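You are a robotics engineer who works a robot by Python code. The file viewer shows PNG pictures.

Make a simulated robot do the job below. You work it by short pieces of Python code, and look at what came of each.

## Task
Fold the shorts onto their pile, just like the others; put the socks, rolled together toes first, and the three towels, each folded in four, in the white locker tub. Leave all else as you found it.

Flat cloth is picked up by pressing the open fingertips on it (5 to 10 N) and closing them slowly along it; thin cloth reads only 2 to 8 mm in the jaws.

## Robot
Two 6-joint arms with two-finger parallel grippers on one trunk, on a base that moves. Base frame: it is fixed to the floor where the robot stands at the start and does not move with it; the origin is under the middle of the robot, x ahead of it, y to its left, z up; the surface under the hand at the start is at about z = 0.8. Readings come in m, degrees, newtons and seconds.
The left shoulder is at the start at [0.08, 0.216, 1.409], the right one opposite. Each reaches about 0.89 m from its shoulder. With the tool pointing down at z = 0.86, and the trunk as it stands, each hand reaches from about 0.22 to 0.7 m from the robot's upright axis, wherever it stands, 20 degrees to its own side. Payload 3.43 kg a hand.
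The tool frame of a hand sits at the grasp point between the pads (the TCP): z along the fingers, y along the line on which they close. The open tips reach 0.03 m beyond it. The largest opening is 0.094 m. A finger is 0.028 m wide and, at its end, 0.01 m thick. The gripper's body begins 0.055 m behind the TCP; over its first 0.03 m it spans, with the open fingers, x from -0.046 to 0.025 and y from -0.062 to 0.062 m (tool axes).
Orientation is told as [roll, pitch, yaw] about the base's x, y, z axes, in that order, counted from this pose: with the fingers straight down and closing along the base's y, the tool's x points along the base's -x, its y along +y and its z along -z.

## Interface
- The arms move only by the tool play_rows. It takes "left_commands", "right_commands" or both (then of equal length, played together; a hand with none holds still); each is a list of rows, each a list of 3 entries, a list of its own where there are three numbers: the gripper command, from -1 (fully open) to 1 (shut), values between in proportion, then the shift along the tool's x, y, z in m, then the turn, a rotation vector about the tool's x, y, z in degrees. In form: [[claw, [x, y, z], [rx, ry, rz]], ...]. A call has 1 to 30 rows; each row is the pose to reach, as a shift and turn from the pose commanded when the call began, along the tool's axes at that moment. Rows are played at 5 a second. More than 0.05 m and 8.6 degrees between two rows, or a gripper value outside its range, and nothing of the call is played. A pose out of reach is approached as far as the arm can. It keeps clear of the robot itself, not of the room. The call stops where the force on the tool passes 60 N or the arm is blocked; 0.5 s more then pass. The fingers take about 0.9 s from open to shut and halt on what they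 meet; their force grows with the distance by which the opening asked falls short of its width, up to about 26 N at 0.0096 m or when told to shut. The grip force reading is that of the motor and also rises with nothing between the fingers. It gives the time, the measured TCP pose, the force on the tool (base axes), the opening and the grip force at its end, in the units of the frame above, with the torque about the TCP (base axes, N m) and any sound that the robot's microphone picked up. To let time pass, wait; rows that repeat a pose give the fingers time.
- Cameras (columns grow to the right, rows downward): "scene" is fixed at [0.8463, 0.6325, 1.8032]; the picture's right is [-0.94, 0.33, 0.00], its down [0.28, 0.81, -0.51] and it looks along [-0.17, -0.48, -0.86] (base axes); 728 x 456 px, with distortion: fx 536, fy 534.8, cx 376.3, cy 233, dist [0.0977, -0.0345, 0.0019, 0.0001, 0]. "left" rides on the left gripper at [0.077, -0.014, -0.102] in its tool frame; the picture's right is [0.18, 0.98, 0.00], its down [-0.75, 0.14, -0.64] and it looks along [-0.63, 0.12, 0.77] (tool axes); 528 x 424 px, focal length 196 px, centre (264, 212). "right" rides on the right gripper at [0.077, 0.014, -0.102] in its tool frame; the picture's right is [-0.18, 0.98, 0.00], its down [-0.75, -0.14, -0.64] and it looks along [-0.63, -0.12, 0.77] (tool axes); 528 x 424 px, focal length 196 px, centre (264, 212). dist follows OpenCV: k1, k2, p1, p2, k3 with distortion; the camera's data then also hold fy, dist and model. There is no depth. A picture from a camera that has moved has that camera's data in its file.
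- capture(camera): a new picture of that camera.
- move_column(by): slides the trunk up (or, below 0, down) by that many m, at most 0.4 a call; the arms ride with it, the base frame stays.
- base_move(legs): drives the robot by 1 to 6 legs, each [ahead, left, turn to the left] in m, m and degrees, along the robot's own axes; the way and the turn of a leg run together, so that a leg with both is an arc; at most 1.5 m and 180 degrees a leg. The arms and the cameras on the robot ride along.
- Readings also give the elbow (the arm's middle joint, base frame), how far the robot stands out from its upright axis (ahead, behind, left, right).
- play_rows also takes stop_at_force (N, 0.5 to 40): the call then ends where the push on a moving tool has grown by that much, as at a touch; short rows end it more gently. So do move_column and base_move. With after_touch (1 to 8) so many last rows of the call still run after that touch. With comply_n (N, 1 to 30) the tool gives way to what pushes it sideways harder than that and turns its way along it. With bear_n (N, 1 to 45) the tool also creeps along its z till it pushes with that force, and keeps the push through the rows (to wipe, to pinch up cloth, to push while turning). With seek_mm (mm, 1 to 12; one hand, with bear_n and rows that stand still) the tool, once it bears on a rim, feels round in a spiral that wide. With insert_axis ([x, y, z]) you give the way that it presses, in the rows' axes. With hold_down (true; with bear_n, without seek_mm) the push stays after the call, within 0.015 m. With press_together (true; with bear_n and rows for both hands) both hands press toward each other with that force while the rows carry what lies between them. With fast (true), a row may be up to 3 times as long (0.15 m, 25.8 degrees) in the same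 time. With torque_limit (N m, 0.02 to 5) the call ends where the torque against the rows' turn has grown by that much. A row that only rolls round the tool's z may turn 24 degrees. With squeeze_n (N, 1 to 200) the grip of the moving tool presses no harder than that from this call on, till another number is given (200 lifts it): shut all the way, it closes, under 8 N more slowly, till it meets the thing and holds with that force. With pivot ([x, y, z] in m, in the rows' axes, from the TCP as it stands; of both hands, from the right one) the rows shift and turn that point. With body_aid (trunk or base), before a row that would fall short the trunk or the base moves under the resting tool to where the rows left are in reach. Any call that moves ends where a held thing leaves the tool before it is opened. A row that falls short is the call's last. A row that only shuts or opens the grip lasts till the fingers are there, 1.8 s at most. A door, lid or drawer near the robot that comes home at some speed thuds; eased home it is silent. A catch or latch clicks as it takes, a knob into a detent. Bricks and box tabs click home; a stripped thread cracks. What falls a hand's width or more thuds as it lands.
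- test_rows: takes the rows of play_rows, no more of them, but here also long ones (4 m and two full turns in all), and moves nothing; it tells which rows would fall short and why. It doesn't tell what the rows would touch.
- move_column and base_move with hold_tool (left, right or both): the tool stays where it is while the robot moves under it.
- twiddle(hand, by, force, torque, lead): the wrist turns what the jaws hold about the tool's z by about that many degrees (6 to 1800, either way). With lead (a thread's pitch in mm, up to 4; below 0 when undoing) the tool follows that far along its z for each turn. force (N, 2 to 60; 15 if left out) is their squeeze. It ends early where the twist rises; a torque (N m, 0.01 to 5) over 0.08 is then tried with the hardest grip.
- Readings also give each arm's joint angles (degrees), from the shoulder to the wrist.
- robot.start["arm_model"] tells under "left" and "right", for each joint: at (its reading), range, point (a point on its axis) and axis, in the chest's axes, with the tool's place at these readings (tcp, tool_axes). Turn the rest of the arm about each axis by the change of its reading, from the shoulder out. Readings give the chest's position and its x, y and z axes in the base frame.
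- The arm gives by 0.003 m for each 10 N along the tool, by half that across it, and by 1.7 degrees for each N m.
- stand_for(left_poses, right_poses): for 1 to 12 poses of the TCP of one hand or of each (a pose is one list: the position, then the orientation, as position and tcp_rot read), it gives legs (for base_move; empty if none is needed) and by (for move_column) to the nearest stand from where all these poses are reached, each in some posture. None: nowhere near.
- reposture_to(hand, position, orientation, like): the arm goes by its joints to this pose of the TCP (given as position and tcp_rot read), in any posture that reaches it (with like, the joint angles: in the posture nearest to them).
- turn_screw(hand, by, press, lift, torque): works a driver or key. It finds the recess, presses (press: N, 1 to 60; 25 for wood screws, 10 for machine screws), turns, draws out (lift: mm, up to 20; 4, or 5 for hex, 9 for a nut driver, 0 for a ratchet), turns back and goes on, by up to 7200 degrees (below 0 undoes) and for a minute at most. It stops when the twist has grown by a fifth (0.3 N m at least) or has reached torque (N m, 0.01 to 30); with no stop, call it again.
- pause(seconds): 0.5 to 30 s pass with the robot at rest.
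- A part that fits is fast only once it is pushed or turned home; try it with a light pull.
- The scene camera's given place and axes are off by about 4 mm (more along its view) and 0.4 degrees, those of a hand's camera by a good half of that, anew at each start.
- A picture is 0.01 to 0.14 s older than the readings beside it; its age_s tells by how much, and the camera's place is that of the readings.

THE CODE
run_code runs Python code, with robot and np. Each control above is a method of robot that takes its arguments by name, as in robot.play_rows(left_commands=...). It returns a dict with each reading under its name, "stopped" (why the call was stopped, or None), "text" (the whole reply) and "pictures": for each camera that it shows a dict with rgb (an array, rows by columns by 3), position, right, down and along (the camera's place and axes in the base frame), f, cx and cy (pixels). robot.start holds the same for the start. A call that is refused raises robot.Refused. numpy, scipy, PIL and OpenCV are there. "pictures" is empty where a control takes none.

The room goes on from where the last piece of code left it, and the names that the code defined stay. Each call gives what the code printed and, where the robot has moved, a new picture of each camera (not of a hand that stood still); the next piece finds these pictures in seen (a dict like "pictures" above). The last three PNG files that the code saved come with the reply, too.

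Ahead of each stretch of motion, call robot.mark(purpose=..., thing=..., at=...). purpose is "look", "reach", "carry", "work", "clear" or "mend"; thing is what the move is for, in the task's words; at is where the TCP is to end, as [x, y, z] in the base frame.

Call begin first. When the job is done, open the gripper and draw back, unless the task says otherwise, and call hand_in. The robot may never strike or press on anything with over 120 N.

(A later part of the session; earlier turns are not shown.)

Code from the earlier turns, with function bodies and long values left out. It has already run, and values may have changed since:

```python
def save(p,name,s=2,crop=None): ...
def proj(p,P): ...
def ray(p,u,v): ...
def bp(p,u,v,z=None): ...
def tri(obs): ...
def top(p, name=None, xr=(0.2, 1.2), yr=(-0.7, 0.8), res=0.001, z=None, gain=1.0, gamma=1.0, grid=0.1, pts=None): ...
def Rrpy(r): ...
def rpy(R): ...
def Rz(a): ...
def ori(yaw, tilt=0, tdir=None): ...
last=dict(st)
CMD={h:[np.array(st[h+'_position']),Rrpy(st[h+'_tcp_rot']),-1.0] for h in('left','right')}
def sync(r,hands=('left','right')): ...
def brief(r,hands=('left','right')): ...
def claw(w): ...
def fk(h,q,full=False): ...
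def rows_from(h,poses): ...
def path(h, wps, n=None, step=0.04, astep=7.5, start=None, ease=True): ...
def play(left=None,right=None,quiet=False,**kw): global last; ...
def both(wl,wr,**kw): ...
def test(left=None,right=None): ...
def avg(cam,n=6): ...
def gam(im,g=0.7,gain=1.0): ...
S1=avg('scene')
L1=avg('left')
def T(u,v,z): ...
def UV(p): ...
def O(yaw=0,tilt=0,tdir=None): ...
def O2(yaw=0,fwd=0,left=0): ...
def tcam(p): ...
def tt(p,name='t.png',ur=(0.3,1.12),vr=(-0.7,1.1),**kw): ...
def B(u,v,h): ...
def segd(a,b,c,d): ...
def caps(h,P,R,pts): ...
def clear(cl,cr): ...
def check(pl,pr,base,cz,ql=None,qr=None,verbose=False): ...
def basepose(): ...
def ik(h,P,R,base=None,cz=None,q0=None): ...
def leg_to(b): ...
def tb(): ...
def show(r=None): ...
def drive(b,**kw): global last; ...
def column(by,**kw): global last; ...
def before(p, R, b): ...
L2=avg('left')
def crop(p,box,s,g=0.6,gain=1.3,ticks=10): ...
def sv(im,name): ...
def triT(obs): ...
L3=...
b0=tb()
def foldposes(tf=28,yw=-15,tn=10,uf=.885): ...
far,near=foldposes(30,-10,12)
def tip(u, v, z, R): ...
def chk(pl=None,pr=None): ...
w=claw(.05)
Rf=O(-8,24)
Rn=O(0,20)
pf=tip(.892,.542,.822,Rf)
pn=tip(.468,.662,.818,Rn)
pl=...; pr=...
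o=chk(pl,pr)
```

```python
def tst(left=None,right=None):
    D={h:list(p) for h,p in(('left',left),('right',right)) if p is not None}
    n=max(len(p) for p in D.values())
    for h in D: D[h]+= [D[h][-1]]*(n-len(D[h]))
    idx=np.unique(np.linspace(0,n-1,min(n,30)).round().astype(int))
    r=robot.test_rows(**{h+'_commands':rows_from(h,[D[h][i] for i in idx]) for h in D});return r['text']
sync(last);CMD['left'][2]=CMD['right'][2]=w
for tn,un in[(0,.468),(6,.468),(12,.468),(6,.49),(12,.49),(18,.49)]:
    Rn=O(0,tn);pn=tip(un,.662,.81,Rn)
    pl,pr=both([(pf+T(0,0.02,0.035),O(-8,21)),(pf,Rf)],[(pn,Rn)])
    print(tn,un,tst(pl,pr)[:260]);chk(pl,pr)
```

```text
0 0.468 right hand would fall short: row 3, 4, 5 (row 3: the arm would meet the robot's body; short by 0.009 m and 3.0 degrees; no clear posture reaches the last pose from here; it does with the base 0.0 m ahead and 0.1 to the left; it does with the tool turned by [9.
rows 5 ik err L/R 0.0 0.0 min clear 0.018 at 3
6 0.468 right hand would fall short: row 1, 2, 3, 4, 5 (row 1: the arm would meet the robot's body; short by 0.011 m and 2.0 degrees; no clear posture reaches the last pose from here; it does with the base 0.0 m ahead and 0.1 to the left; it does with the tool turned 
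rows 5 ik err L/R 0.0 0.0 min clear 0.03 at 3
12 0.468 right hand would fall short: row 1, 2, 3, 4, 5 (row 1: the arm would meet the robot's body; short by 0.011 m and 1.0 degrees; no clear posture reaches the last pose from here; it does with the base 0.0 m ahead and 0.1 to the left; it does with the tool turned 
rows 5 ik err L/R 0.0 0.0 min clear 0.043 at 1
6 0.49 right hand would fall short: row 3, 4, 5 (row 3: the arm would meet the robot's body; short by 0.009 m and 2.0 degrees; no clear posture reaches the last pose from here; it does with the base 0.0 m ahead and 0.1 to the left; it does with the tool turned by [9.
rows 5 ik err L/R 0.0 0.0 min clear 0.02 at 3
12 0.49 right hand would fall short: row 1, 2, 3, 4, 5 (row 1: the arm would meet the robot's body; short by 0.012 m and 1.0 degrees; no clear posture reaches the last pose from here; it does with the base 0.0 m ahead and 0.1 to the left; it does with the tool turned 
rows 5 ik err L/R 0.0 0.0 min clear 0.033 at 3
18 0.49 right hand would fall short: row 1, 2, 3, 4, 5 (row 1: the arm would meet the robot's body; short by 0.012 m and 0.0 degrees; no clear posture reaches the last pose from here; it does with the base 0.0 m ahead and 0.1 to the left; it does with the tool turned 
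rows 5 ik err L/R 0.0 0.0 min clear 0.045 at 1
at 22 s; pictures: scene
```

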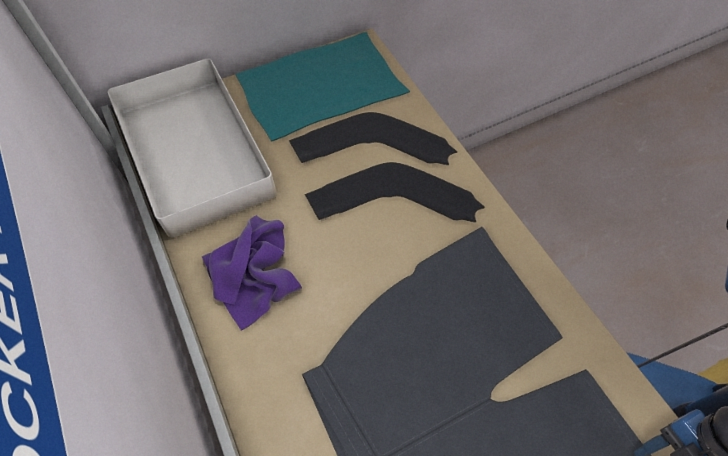

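```python
for tn,un,vn,yw in[(0,.468,.662,0),(-5,.468,.662,0),(-10,.468,.662,0),(0,.49,.662,0),(0,.51,.66,0),(0,.468,.64,0),(0,.468,.62,0),(10,.468,.662,90),(10,.468,.662,60),(10,.468,.662,45)]:
    Rn=O(yw,tn);pn=tip(un,vn,.802,Rn)
    q=ik('right',pn,Rn)[0]
    t=tst(right=[(pn,Rn,w)])
    o=check([(pf-[0,0,.02],Rf)],[(pn,Rn)],basepose(),1.4088)
    print(tn,un,vn,yw,q,o[0][2],t[:110], t[t.find('it does with the tool'):][:70] if 'tool turned' in t else '')
```

```text
0 0.468 0.662 0 [-58.8   9.8   0.   83.    0.  -92.9  42.4] 0.072 right hand would fall short: row 1 (row 1: the arm would meet the robot's body; short by 0.038 m and 11.0 degr it does with the tool turned by [-2.0, 15.0, 0.0] degrees about the ba
-5 0.468 0.662 0 [-57.   12.4   0.   79.6   3.3 -95.8  40.8] 0.064 right hand would fall short: row 1 (row 1: the arm would meet the robot's body; short by 0.042 m and 14.0 degr 
-10 0.468 0.662 0 [-55.3  15.1   0.   75.5   6.3 -98.4  39.4] 0.057 right hand would fall short: row 1 (row 1: the arm would meet the robot's body; short by 0.046 m and 19.0 degr 
0 0.49 0.662 0 [-56.9  12.6   0.   79.3   0.  -91.9  40.4] 0.063 right hand would fall short: row 1 (row 1: the arm would meet the robot's body; short by 0.045 m and 12.0 degr 
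0 0.51 0.66 0 [-55.   15.1   0.   75.9   0.  -91.   38.6] 0.055 right hand would fall short: row 1 (row 1: the arm would meet the robot's body; short by 0.054 m and 13.0 degr 
0 0.468 0.64 0 [-56.5   7.4   0.   86.1   0.  -93.5  40.1] 0.074 right hand would fall short: row 1 (row 1: the arm would meet the robot's body; short by 0.022 m and 9.0 degre 
0 0.468 0.62 0 [-54.3   5.4   0.   88.6   0.  -94.   37.9] 0.078 every row is in reach 
10 0.468 0.662 90 [-54.4   5.5   0.   88.2   7.9 -87.6 -51.9] 0.079 every row is in reach 
10 0.468 0.662 60 [-57.    3.5   0.   90.6   3.3 -84.7 -19.5] 0.088 every row is in reach 
10 0.468 0.662 45 [-58.6   3.2   0.   91.    0.5 -84.2  -2.9] 0.091 right hand would fall short: row 1 (row 1: the arm would meet the robot's body; short by 0.011 m and 7.0 degre it does with the tool turned by [-2.0, 15.0, 2.0] degrees about the ba
at 22 s; pictures: scene
```

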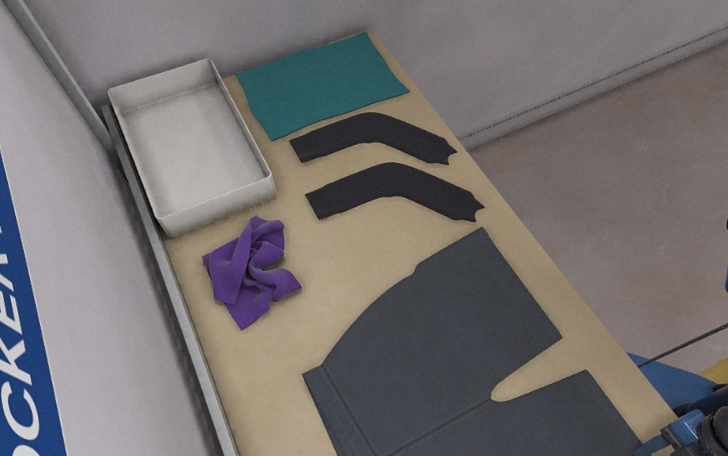

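```python
print('now',check([CMD['left']],[CMD['right']],basepose(),1.4088,verbose=True), UV(last['left_elbow']),UV(last['right_elbow']))
for tn,un,vn,yw,ok in[(0,.468,.662,0,0),(0,.51,.66,0,0),(0,.468,.64,0,0),(0,.468,.62,0,1),(10,.468,.662,90,1),(10,.468,.662,60,1),(10,.468,.662,45,0)]:
    Rn=O(yw,tn);pn=tip(un,vn,.802,Rn)
    print(ok,check([CMD['left']],[(pn,Rn)],basepose(),1.4088)[0][2])
for tf in(20,22,24):
  for tn in(10,15,20):
    Rf=O(-8,tf);Rn=O(0,tn)
    print(tf,tn,[check([(tip(.892,.542,z,Rf),Rf)],[(tip(.468,.662,z,Rn),Rn)],basepose(),1.4088)[0] for z in(.82,.80)])
```

```text
0.0 0.0 0.057 [  1.2  24.5   0.   78.9  -3.5 -87.4  12.1] [-60.1  -7.    0.  104.8 -13.9 -83.4  43.5] elbows [0.46 0.75 1.09] [0.15 0.38 1.04]
now [(0.0, 0.0, np.float64(0.057))] [0.45976675 0.74574428 1.095     ] [0.15535774 0.37458373 1.045     ]
0 -0.013
0 -0.009
0 0.006
1 0.024
1 0.023
1 0.019
0 0.014
20 10 [(2.7, 0.0, np.float64(0.096)), (12.0, 0.0, np.float64(0.102))]
20 15 [(2.7, 0.0, np.float64(0.11)), (12.0, 0.0, np.float64(0.117))]
20 20 [(2.7, 0.0, np.float64(0.126)), (12.0, 0.0, np.float64(0.133))]
22 10 [(0.0, 0.0, np.float64(0.071)), (8.1, 0.0, np.float64(0.099))]
22 15 [(0.0, 0.0, np.float64(0.087)), (8.1, 0.0, np.float64(0.114))]
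22 20 [(0.0, 0.0, np.float64(0.103)), (8.1, 0.0, np.float64(0.13))]
24 10 [(0.0, 0.0, np.float64(0.046)), (4.3, 0.0, np.float64(0.096))]
24 15 [(0.0, 0.0, np.float64(0.063)), (4.3, 0.0, np.float64(0.111))]
24 20 [(0.0, 0.0, np.float64(0.081)), (4.3, 0.0, np.float64(0.128))]
at 22 s; pictures: none, as the robot has not moved
```

```python
Rf=O(-8,27);Rn=O(0,20)
for z in(.812,.80,.795): print(check([(tip(.892,.542,z,Rf),Rf)],[(tip(.468,.662,z,Rn),Rn)],basepose(),1.4088))
pf=tip(.892,.542,.817,Rf);pn=tip(.468,.662,.808,Rn)
pl=path('left',[(pf+T(0,0.02,0.03),O(-8,23)),(pf,Rf)],step=0.03)
pr=[tuple(CMD['right'])]*4+path('right',[(pn,Rn)],step=0.02)
o=chk(pl,pr);print(o[:,2]);t=tst(pl,pr);print(t)
if 'every row' in t:
    robot.mark(purpose='reach',thing='the shorts',at=list(pf))
    play(pl,pr);show()
```

```text
[(0.0, 0.0, np.float64(0.071))]
[(0.0, 0.0, np.float64(0.105))]
[(1.6, 0.0, np.float64(0.125))]
rows 8 ik err L/R 0.0 0.0 min clear 0.058 at 0
[0.058 0.061 0.066 0.071 0.068 0.069 0.068 0.068]
right hand would fall short: row 5, 6, 7, 8 (row 5: the arm would meet the robot's body; short by 0.015 m and 0.0 degrees; no clear posture reaches the last pose from here; it does with the base 0.0 m ahead and 0.1 to the left; it does with the tool turned by [8.0, 12.0, 4.0] degrees about the base axes; with body_aid the robot looks for a place from which the rows are in reach)
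at 22 s; pictures: scene
```

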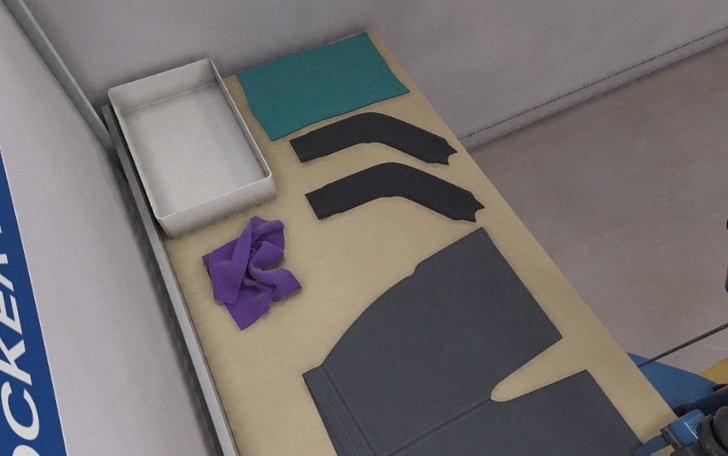

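```python
t=tst(pl);print(t)
if 'every row' in t:
    robot.mark(purpose='reach',thing='the shorts',at=list(pf))
    play(pl);show()
    for tn,un,vn,yw in[(0,.468,.662,0),(5,.468,.662,0),(10,.468,.662,0),(15,.468,.662,0),(20,.468,.662,0),(10,.468,.662,30),(10,.468,.662,45)]:
        Rn=O(yw,tn);pn=tip(un,vn,.802,Rn)
        q=ik('right',pn,Rn)[0]
        t=tst(right=[(pn,Rn,w)])
        o=check([CMD['left']],[(pn,Rn)],basepose(),1.4088)
        print(tn,un,vn,yw,q,o[0][2],t[:110])
```

```text
every row is in reach
t 24.2 stopped: None base [0.054, 0.6212, -8.1] chest [0.0562, 0.6236, 1.4088]
  left [0.7914, 0.6644, 0.8487] [0.2, -26.9, 0.1] F [0.6, 0.5, -0.3] open 0.0519 gf 0.1 q [-8.7, 40.2, 0.0, 33.6, -10.5, -48.4, 22.3]
  > left joints allow a turn about the tool's z of: [190.0, -150.0]
  > stops so far: 1
base(table) [  0.145   0.609 -16.437] cz 1.4088 | left uvz [0.8785 0.544  0.8487] open 0.0519 | right uvz [0.4562 0.5952 0.8584] open 0.0502
0 0.468 0.662 0 [-59.    9.8   0.   83.    0.  -92.9  42.6] 0.016 right hand would fall short: row 1 (row 1: the arm would meet the robot's body; short by 0.038 m and 11.0 degr
5 0.468 0.662 0 [-61.    7.4   0.   86.2  -3.5 -90.   44.4] 0.025 right hand would fall short: row 1 (row 1: the arm would meet the robot's body; short by 0.072 m and 16.0 degr
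10 0.468 0.662 0 [-63.1   5.1   0.   88.7  -7.3 -87.   46.6] 0.038 right hand would fall short: row 1 (row 1: the arm would meet the robot's body; short by 0.071 m and 10.0 degr
15 0.468 0.662 0 [-65.3   2.9   0.   90.7 -11.3 -83.8  49.1] 0.053 right hand would fall short: row 1 (row 1: the arm would meet the robot's body; short by 0.071 m and 6.0 degre
20 0.468 0.662 0 [-67.6   1.    0.   92.  -15.7 -80.5  52.1] 0.07 right hand would fall short: row 1 (row 1: the arm would meet the robot's body; short by 0.071 m and 0.0 degre
10 0.468 0.662 30 [-60.3   3.4   0.   90.8  -2.4 -84.5  13.9] 0.039 right hand would fall short: row 1 (row 1: the arm would meet the robot's body; short by 0.013 m and 6.0 degre
10 0.468 0.662 45 [-58.7   3.2   0.   91.    0.5 -84.2  -2.7] 0.038 right hand would fall short: row 1 (row 1: the arm would meet the robot's body; short by 0.011 m and 7.0 degre
at 24 s; pictures: scene, left
```

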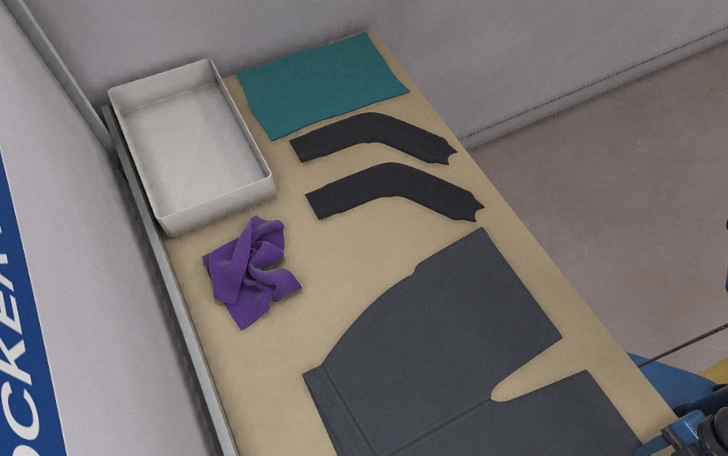

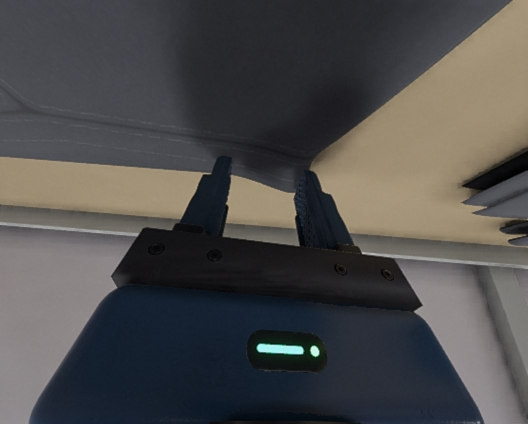

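```python
for tn,yw in[(20,50),(25,50),(30,50),(18,60),(22,60),(26,55)]:
    Rn=O(yw,tn);pn=tip(.471,.672,.798,Rn)
    q=ik('right',pn,Rn)[0]
    t=tst(right=[(pn,Rn,w)])
    o=check([CMD['left']],[(pn,Rn)],basepose(),1.4088)
    print(tn,yw,q,o[0][2],t[:110])
L4=avg('left',3);tt(L4,ur=(.8,1.0),vr=(.42,.66),res=0.0003,grid=0.02,z=0.805,gain=1.5)
```

```text
20 50 [-58.2  -1.5   0.   94.    3.  -72.8  -8.7] 0.066 every row is in reach
25 50 [-57.7  -4.3   0.   95.8   4.  -66.8  -9.5] 0.084 right hand would fall short: row 1 (row 1: the arm would meet the robot's body; short by 0.071 m and 49.0 degr
30 50 [-57.2  -7.    0.   97.    5.3 -60.4 -10.7] 0.103 right hand would fall short: row 1 (row 1: the arm would meet the robot's body; short by 0.07 m and 50.0 degre
18 60 [-56.4   0.2   0.   92.6   6.3 -75.9 -20.7] 0.057 every row is in reach
22 60 [-55.5  -2.    0.   94.2   8.1 -71.7 -22.1] 0.07 every row is in reach
26 55 [-56.   -4.6   0.   95.8   7.3 -66.2 -16.9] 0.086 every row is in reach
at 24 s; pictures: scene, t.png
```

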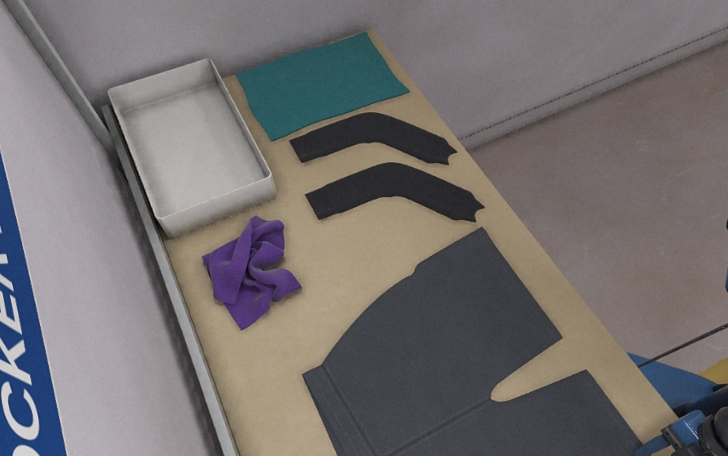

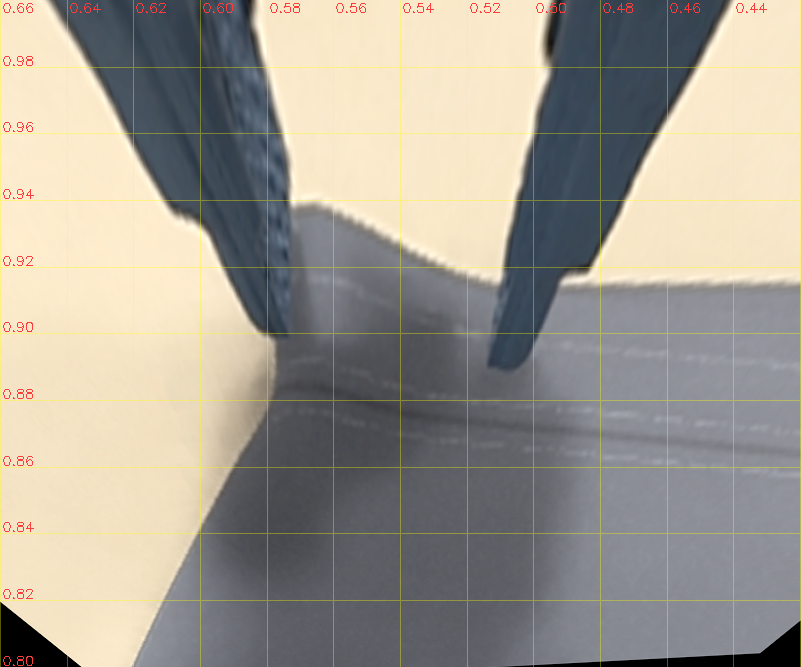

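```python
Rn=O(58,22);pn=tip(.472,.672,.806,Rn)
pf=tip(.892,.550,.806,Rf)
pr=path('right',[(pn+T(0,-.02,.012),O(45,21)),(pn,Rn)])
pl=[tuple(CMD['left'])]*(len(pr)-3)+path('left',[(pf,Rf)],n=3)
t=tst(pl,pr);print(t)
if 'every row' in t:
    robot.mark(purpose='reach',thing='the shorts',at=list(pn))
    play(pl,pr);show()
    r=play([tuple(CMD['left'])]*6,[tuple(CMD['right'])]*6,bear_n=7);show()
    def tipz(h):
        R=Rrpy(last[h+'_tcp_rot']);p=UV(np.array(last[h+'_position'])+0.03*R[:,2]);p[2]-=0.012*abs(R[2,0]);return p.round(4)
    print(tipz('left'),tipz('right'))
```

```text
every row is in reach
t 26.9 stopped: None base [0.054, 0.6212, -8.1] chest [0.056, 0.6239, 1.4088]
  left [0.7902, 0.6725, 0.8383] [0.1, -26.9, 0.1] F [2.9, 1.2, -0.7] open 0.0498 gf 0.1 q [-8.0, 40.8, 0.0, 30.4, -10.3, -45.7, 21.8]
  right [0.3671, 0.7216, 0.8382] [0.1, -22.3, 66.0] F [-0.7, 0.6, 0.2] open 0.0502 gf 0.0 q [-55.5, -2.3, 0.0, 95.9, 7.4, -72.5, -19.6]
  > left joints allow a turn about the tool's z of: [190.0, -150.0]
  > right joints allow a turn about the tool's z of: [190.0, -150.0]
  > stops so far: 1
base(table) [  0.145   0.609 -16.437] cz 1.4088 | left uvz [0.8785 0.5522 0.8383] open 0.0498 | right uvz [0.4668 0.6615 0.8382] open 0.0502
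t 28.4 stopped: None base [0.054, 0.6212, -8.1] chest [0.0537, 0.6234, 1.4089]
  left [0.7926, 0.6717, 0.8355] [-0.1, -26.9, 0.0] F [-0.8, 2.5, 6.5] open 0.0496 gf 0.0 q [-7.8, 44.1, 0.0, 23.1, -10.6, -41.8, 22.3]
  right [0.3666, 0.7241, 0.8351] [0.1, -22.4, 66.0] F [0.0, -3.7, 7.8] open 0.05 gf 0.1 q [-55.7, -1.9, 0.0, 94.7, 7.4, -71.7, -19.5]
  > left joints allow a turn about the tool's z of: [200.0, -150.0]
  > right joints allow a turn about the tool's z of: [190.0, -150.0]
  > stops so far: 1
base(table) [  0.143   0.609 -16.437] cz 1.4089 | left uvz [0.8808 0.551  0.8355] open 0.0496 | right uvz [0.4667 0.664  0.8351] open 0.05
[0.8942 0.549  0.8033] [0.4728 0.6737 0.8028]
at 28 s; pictures: scene, right, left
```

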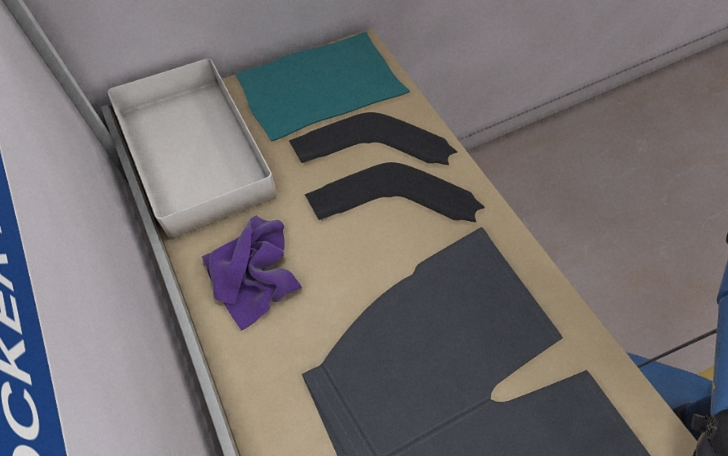

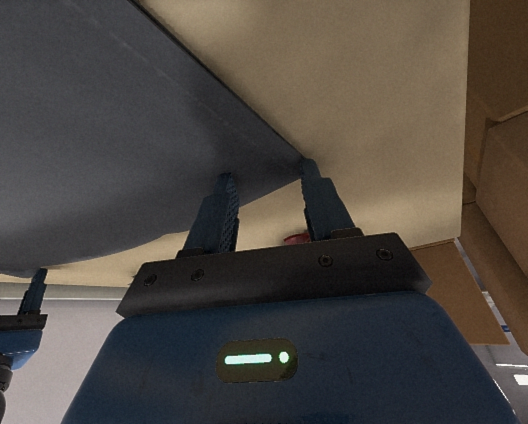

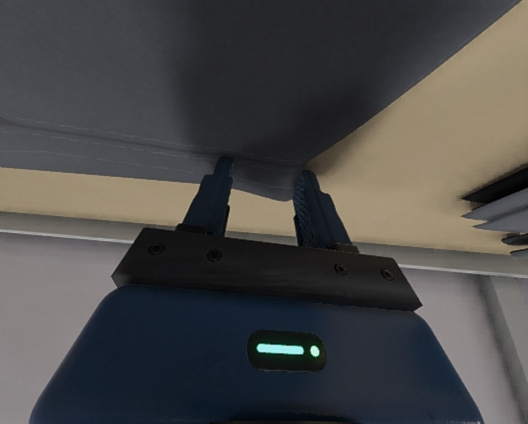

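```python
def closing(h,n=8,hold=2):
    p,R,c=CMD[h];return [(p,R,c+(1-c)*(i+1)/n) for i in range(n)]+[(p,R,1.0)]*hold
robot.mark(purpose='work',thing='the shorts',at=list(CMD['right'][0]))
r=play(closing('left'),closing('right'),bear_n=7);show()
def hands(name='h.png',box=(130,60,400,280),s=3,g=0.6,gain=1.4,which=('left','right')):
    P={h:robot.capture(camera=h)['pictures'][h] for h in which}
    sv(np.hstack([crop(P[h],box,s,g,gain,0) for h in which]),name);return P
hands();
```

```text
t 36.9 stopped: None base [0.054, 0.6212, -8.1] chest [0.0543, 0.6235, 1.4088]
  left [0.7934, 0.6707, 0.8358] [-0.3, -27.3, 0.3] F [-1.9, -1.7, 7.0] open 0.0075 gf 22.4 q [-7.9, 43.5, 0.0, 24.3, -10.7, -41.9, 22.6]
  right [0.3674, 0.7249, 0.8349] [-0.1, -22.4, 66.1] F [0.3, -0.5, 8.3] open 0.0029 gf 9.5 q [-55.8, -1.8, 0.0, 94.6, 7.3, -71.6, -19.5]
  > left joints allow a turn about the tool's z of: [190.0, -150.0]
  > right joints allow a turn about the tool's z of: [190.0, -150.0]
  > stops so far: 1
base(table) [  0.143   0.609 -16.437] cz 1.4088 | left uvz [0.8814 0.5499 0.8358] open 0.0075 | right uvz [0.4676 0.6647 0.8349] open 0.0029
at 37 s; pictures: scene, right, left, h.png
```

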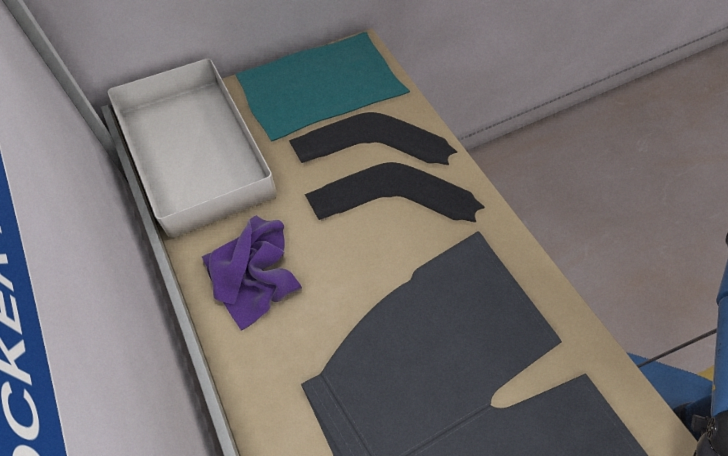

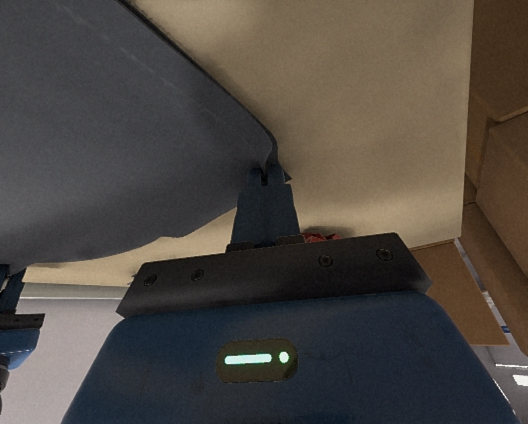

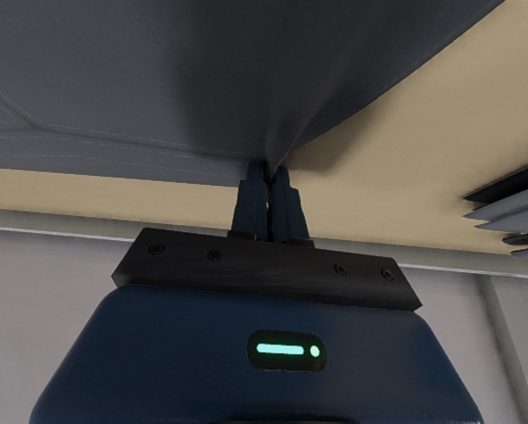

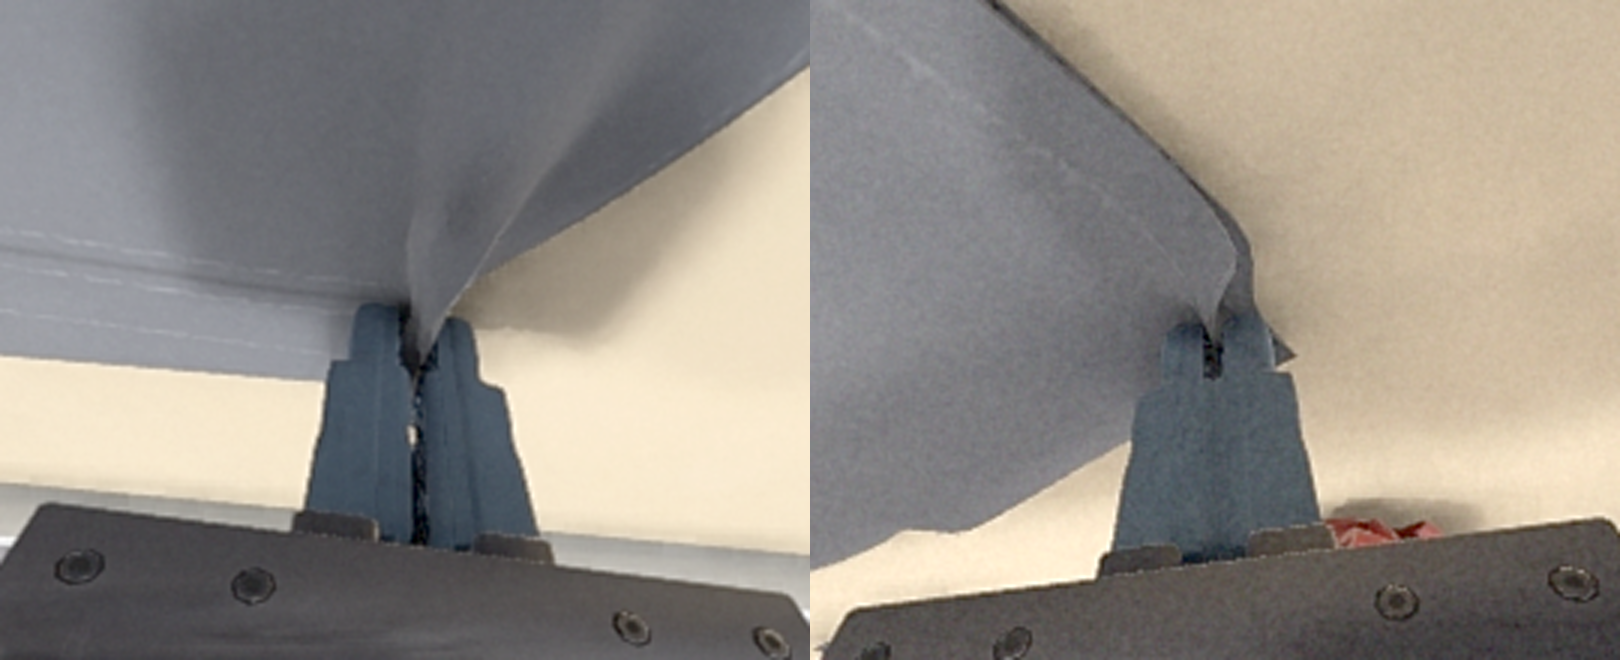

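```python
S=avg('scene',3);tt(S,ur=(.35,1.0),vr=(-.05,.7),res=0.0006,grid=0.05,z=0.803,gain=1.2)
print(UV(bp(S,478.5,231.5,.803)),UV(bp(S,301,384,.81)),UV(bp(S1,483,226.5,.803)),UV(bp(S1,302.5,374,.81)))
```

```text
[0.45372743 0.0726124  0.803     ] [0.92549762 0.20013842 0.81      ] [0.43807597 0.06635781 0.803     ] [0.91591205 0.18459694 0.81      ]
at 37 s; pictures: t.png
```

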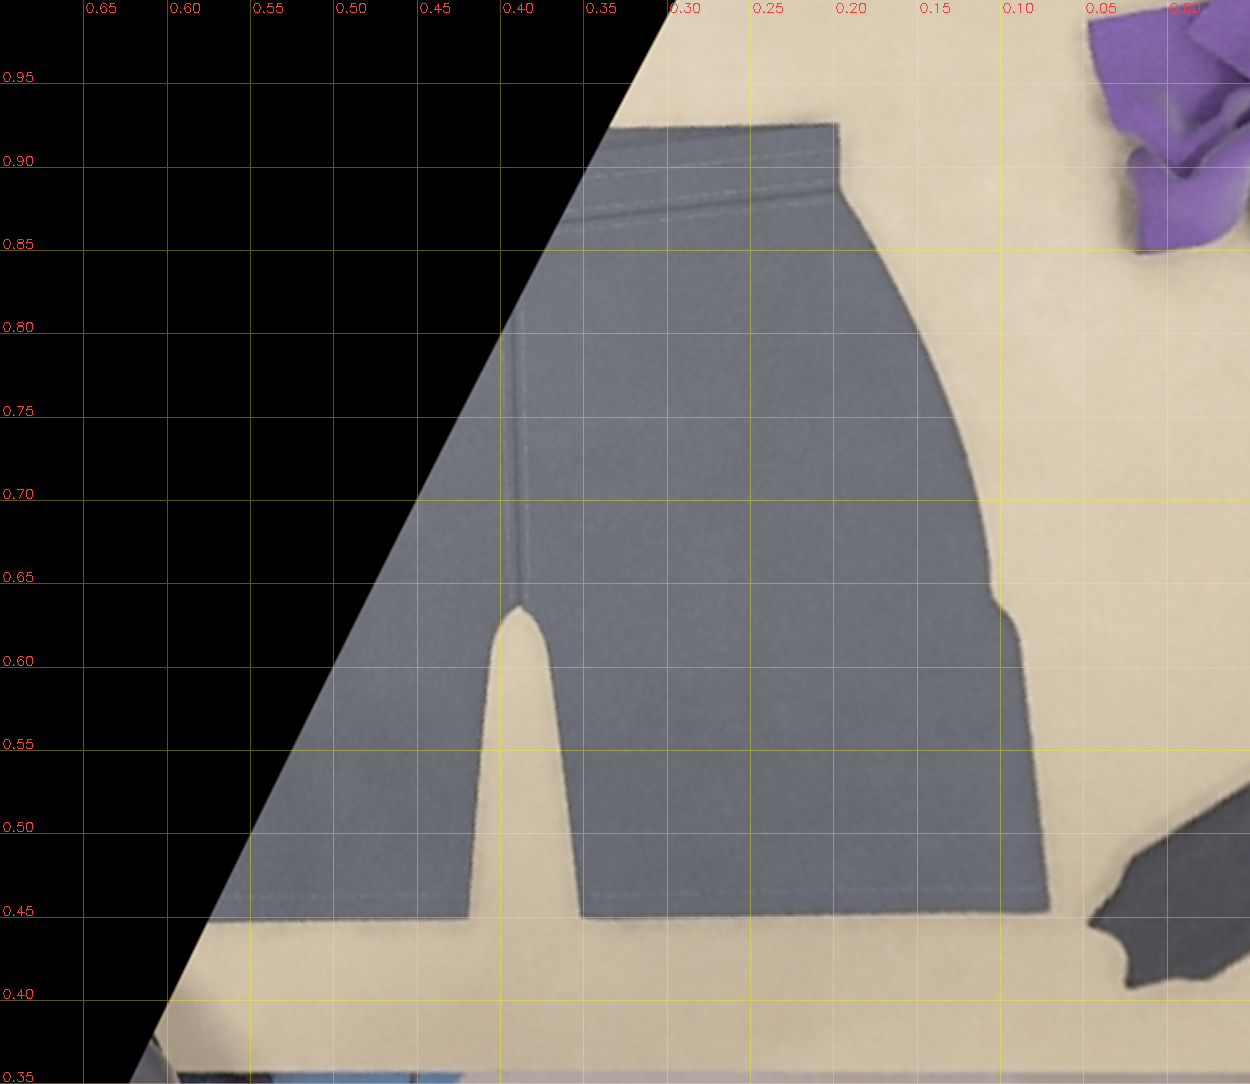

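```python
D=0.25
Rf1=O(-10,28);Rn1=O(12,12)
pf1=tip(.895,.517,.885,Rf1);pn1=tip(.487,.555,.935,Rn1)
b0=tb();b1=B(b0[0],b0[1]-D,b0[2])
Rf2=O(-15,36);Rn2=O(-55,8)
print(check([(pf1,Rf1)],[(pn1,Rn1)],basepose(),1.4088),check([(tip(.899,.248,.815,Rf2),Rf2)],[(tip(.506,.11,.812,Rn2),Rn2)],b1,1.4088,verbose=True))
Rm=O(45,19)
pl,pr=both([(tip(.894,.542,.835,Rf),Rf),(pf1,Rf1)],[(tip(.48,.645,.85,Rm),Rm),(pn1,Rn1)],step=0.025)
o=chk(pl,pr);t=tst(pl,pr);print(t,o[:,2])
```

```text
0.0 0.0 0.161 [-11.7  41.5   0.   27.2 -13.8 -34.2  22.2] [-17.7  -4.4   0.  101.3  -6.7 -92.5  55.7] elbows [0.52 0.42 1.16] [0.17 0.13 1.04]
[(0.0, 0.0, np.float64(0.031))] [(0.0, 0.0, np.float64(0.161))]
rows 7 ik err L/R 0.0 0.0 min clear 0.022 at 3
every row is in reach [0.062 0.041 0.028 0.022 0.022 0.026 0.031]
at 37 s; pictures: scene
```

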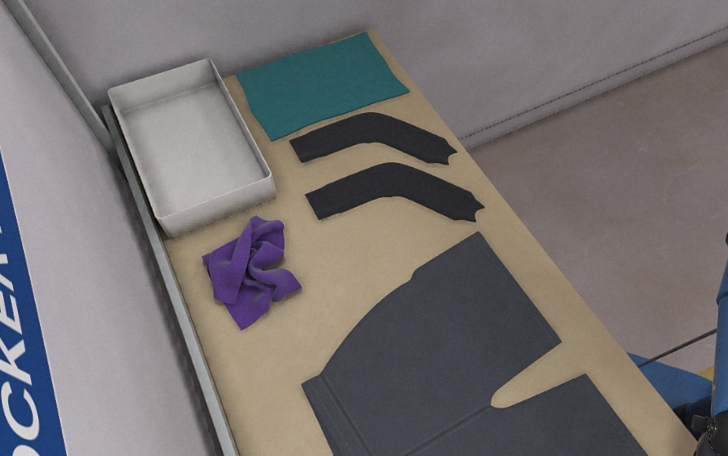

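```python
Rf1=O(-10,25);Rn1=O(20,20,50);Rm=O(48,22,58)
pf1=tip(.895,.517,.885,Rf1);pn1=tip(.487,.55,.935,Rn1)
Rfm=O(-8,25)
pl,pr=both([(tip(.894,.542,.835,Rfm),Rfm),(pf1,Rf1)],[(tip(.48,.645,.85,Rm),Rm),(pn1,Rn1)],step=0.022)
o=chk(pl,pr);t=tst(pl,pr);print(t,o[:,2])
if 'every row' in t and o[:,2].min()>0.03:
    robot.mark(purpose='work',thing='the shorts',at=list(pn1))
    play(pl,pr);show()
```

```text
rows 9 ik err L/R 0.0 0.0 min clear 0.051 at 3
every row is in reach [0.071 0.06  0.053 0.051 0.053 0.057 0.063 0.07  0.077]
t 39.3 stopped: None base [0.054, 0.6212, -8.1] chest [0.0561, 0.6237, 1.4088]
  left [0.7994, 0.6417, 0.9131] [0.2, -24.6, -1.9] F [0.6, 1.0, -0.7] open 0.0058 gf 18.1 q [-10.2, 40.4, 0.0, 46.0, -7.8, -62.9, 18.7]
  right [0.3988, 0.6045, 0.9632] [10.4, -17.2, 27.0] F [0.2, 2.0, 0.0] open 0.0026 gf 8.9 q [-37.6, -6.4, 0.0, 123.4, 9.8, -99.3, 4.0]
  > left joints allow a turn about the tool's z of: [190.0, -150.0]
  > right joints allow a turn about the tool's z of: [160.0, -170.0]
  > stops so far: 1
base(table) [  0.145   0.609 -16.437] cz 1.4088 | left uvz [0.8832 0.5204 0.9131] open 0.0058 | right uvz [0.4814 0.541  0.9632] open 0.0026
at 39 s; pictures: scene, right, left
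```

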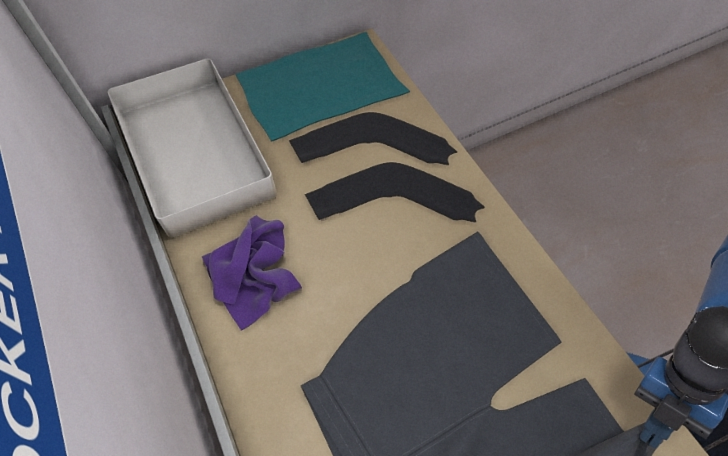

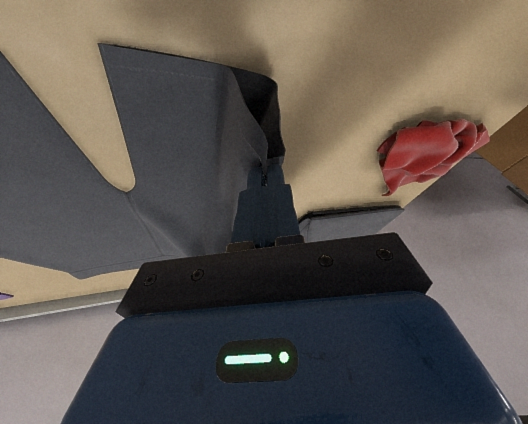

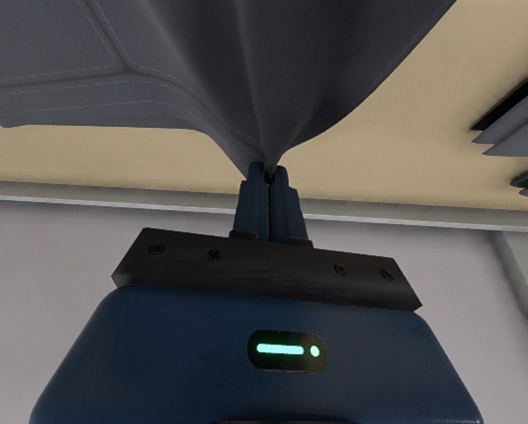

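```python
b0=tb();b1=B(b0[0],b0[1]-D,b0[2])
robot.mark(purpose='work',thing='the shorts',at=list(CMD['right'][0]+T(0,-D,0)))
drive(b1)
S=avg('scene',2);tt(S,ur=(.35,1.0),vr=(-.05,.7),res=0.0006,grid=0.05,z=0.803,gain=1.2)
print(tipz('left'),tipz('right'))
```

```text
t 42.0 stopped: None base [0.0924, 0.3735, -8.0] chest [0.0923, 0.3747, 1.4088]
  left [0.835, 0.3931, 0.913] [0.3, -24.7, -1.9] F [1.4, -1.4, 0.2] open 0.0058 gf 18.8 q [-10.2, 40.2, 0.0, 46.3, -7.9, -63.0, 18.7]
  right [0.4351, 0.3561, 0.9629] [10.4, -17.2, 27.1] F [-0.3, 0.2, 1.2] open 0.0026 gf 8.6 q [-37.7, -6.3, 0.0, 123.3, 9.7, -99.3, 3.9]
  > stops so far: 1
base(table) [  0.145   0.358 -16.431] cz 1.4088 | left uvz [0.8828 0.2692 0.913 ] open 0.0058 | right uvz [0.4817 0.29   0.9629] open 0.0026
[0.8951 0.2672 0.8807] [0.4882 0.2979 0.9312]
at 43 s; pictures: scene, right, left, t.png
```

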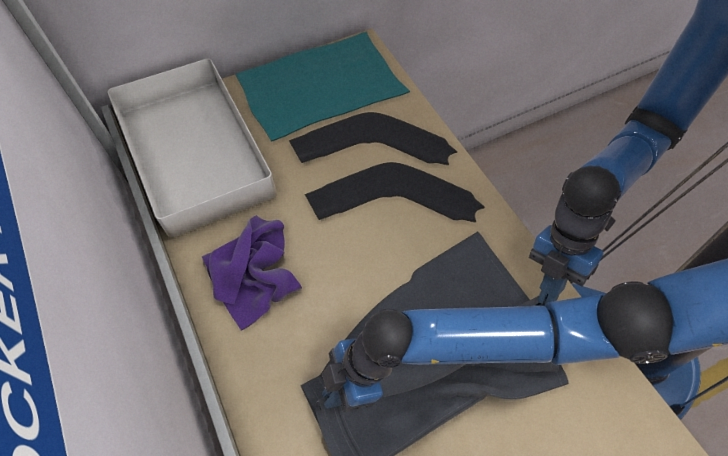

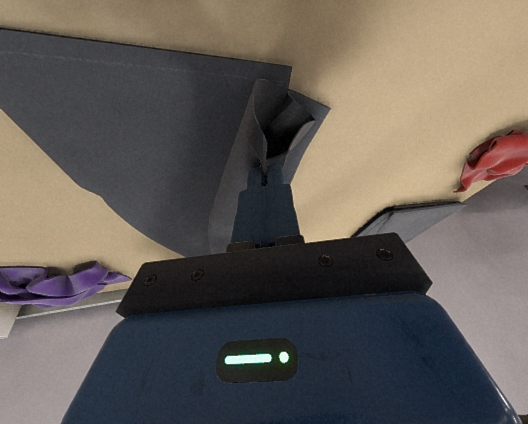

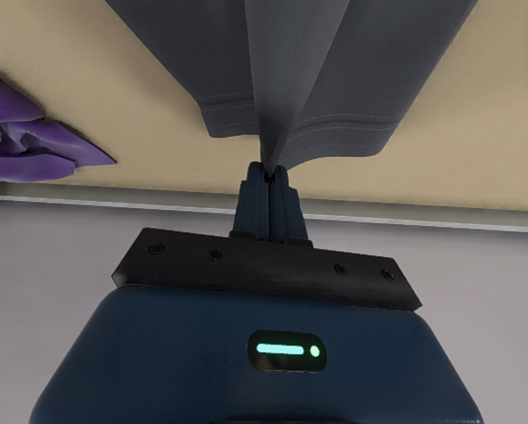

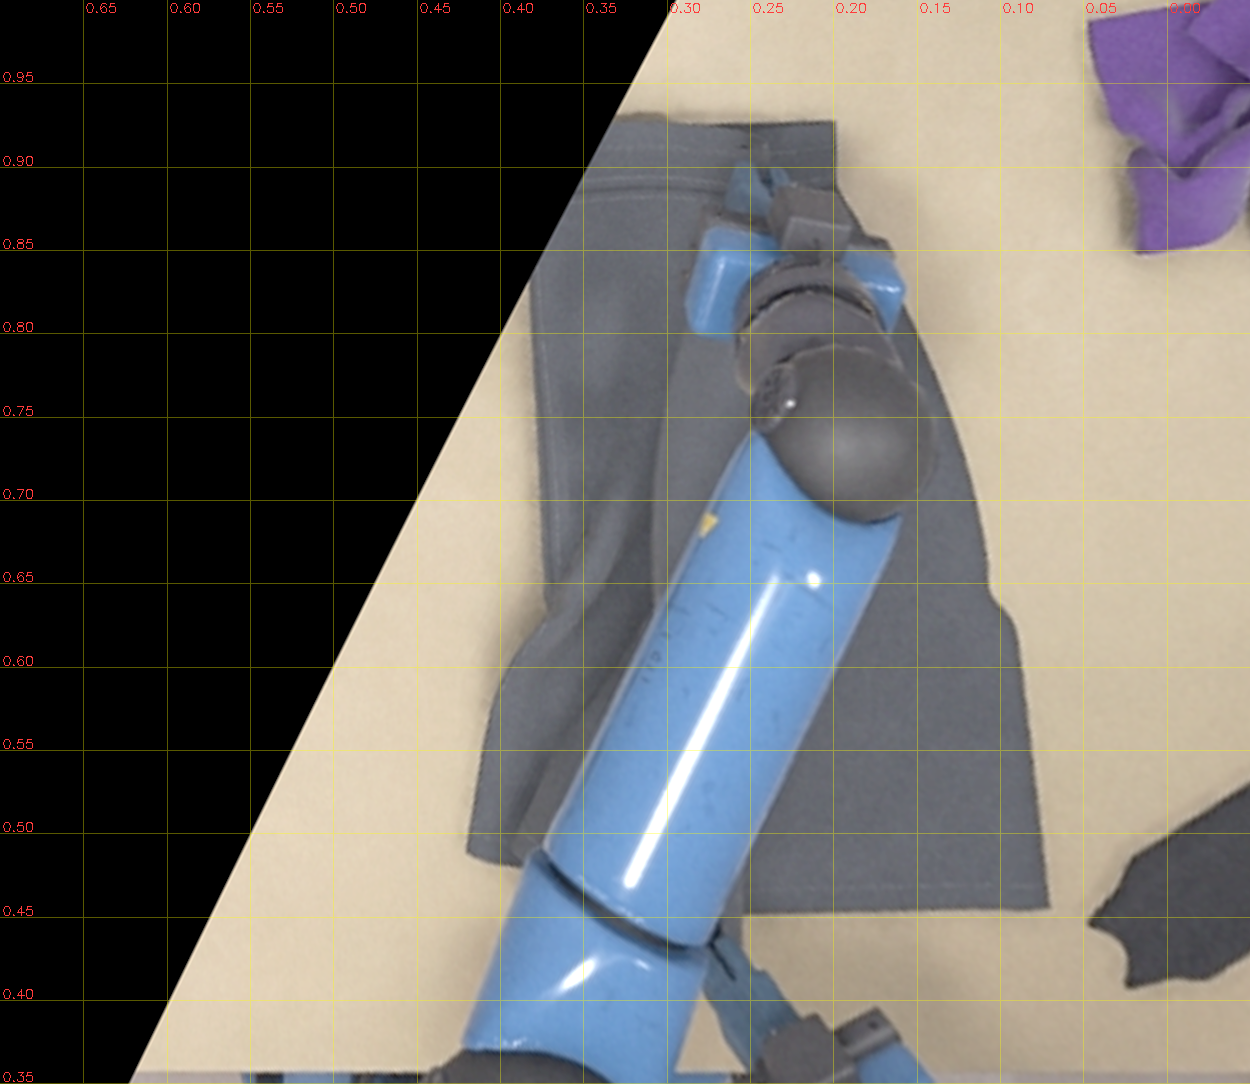

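```python
Rf2=O(-10,35);Rn2=O(-50,10)
Ra=O(-15,14,10);Rb=O(-42,10,-35)
wl=[(tip(.897,.256,.86,O(-10,29)),O(-10,29)),(tip(.899,.247,.818,Rf2),Rf2)]
wr=[(tip(.497,.20,.915,Ra),Ra),(tip(.505,.125,.855,Rb),Rb),(tip(.506,.108,.815,Rn2),Rn2)]
pl,pr=both(wl,wr,step=0.022)
o=chk(pl,pr);t=tst(pl,pr);print(t)
if 'every row' in t and o[:,2].min()>0.03:
    robot.mark(purpose='work',thing='the shorts',at=list(wr[-1][0]))
    play(pl,pr);show()
    S=avg('scene',2);tt(S,ur=(.35,1.0),vr=(-.05,.7),res=0.0006,grid=0.05,z=0.803,gain=1.2)
```

```text
rows 12 ik err L/R 0.0 0.0 min clear 0.086 at 0
every row is in reach
t 45.4 stopped: None base [0.0923, 0.3738, -8.0] chest [0.0916, 0.3761, 1.4088]
  left [0.836, 0.3746, 0.8497] [-0.1, -35.0, -1.7] F [0.3, -0.4, 0.3] open 0.0058 gf 18.2 q [-12.9, 42.2, 0.0, 27.1, -18.2, -37.2, 30.8]
  right [0.4809, 0.1845, 0.847] [0.1, -10.2, -41.7] F [0.1, 0.7, 2.7] open 0.0026 gf 9.0 q [-18.5, -6.0, 0.0, 103.4, -8.0, -91.0, 51.5]
  > left joints allow a turn about the tool's z of: [200.0, -140.0]
  > right joints allow a turn about the tool's z of: [120.0, -220.0]
  > stops so far: 1
base(table) [  0.145   0.359 -16.413] cz 1.4088 | left uvz [0.8811 0.2508 0.8497] open 0.0058 | right uvz [0.5024 0.1136 0.847 ] open 0.0026
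at 45 s; pictures: scene, right, left, t.png
```

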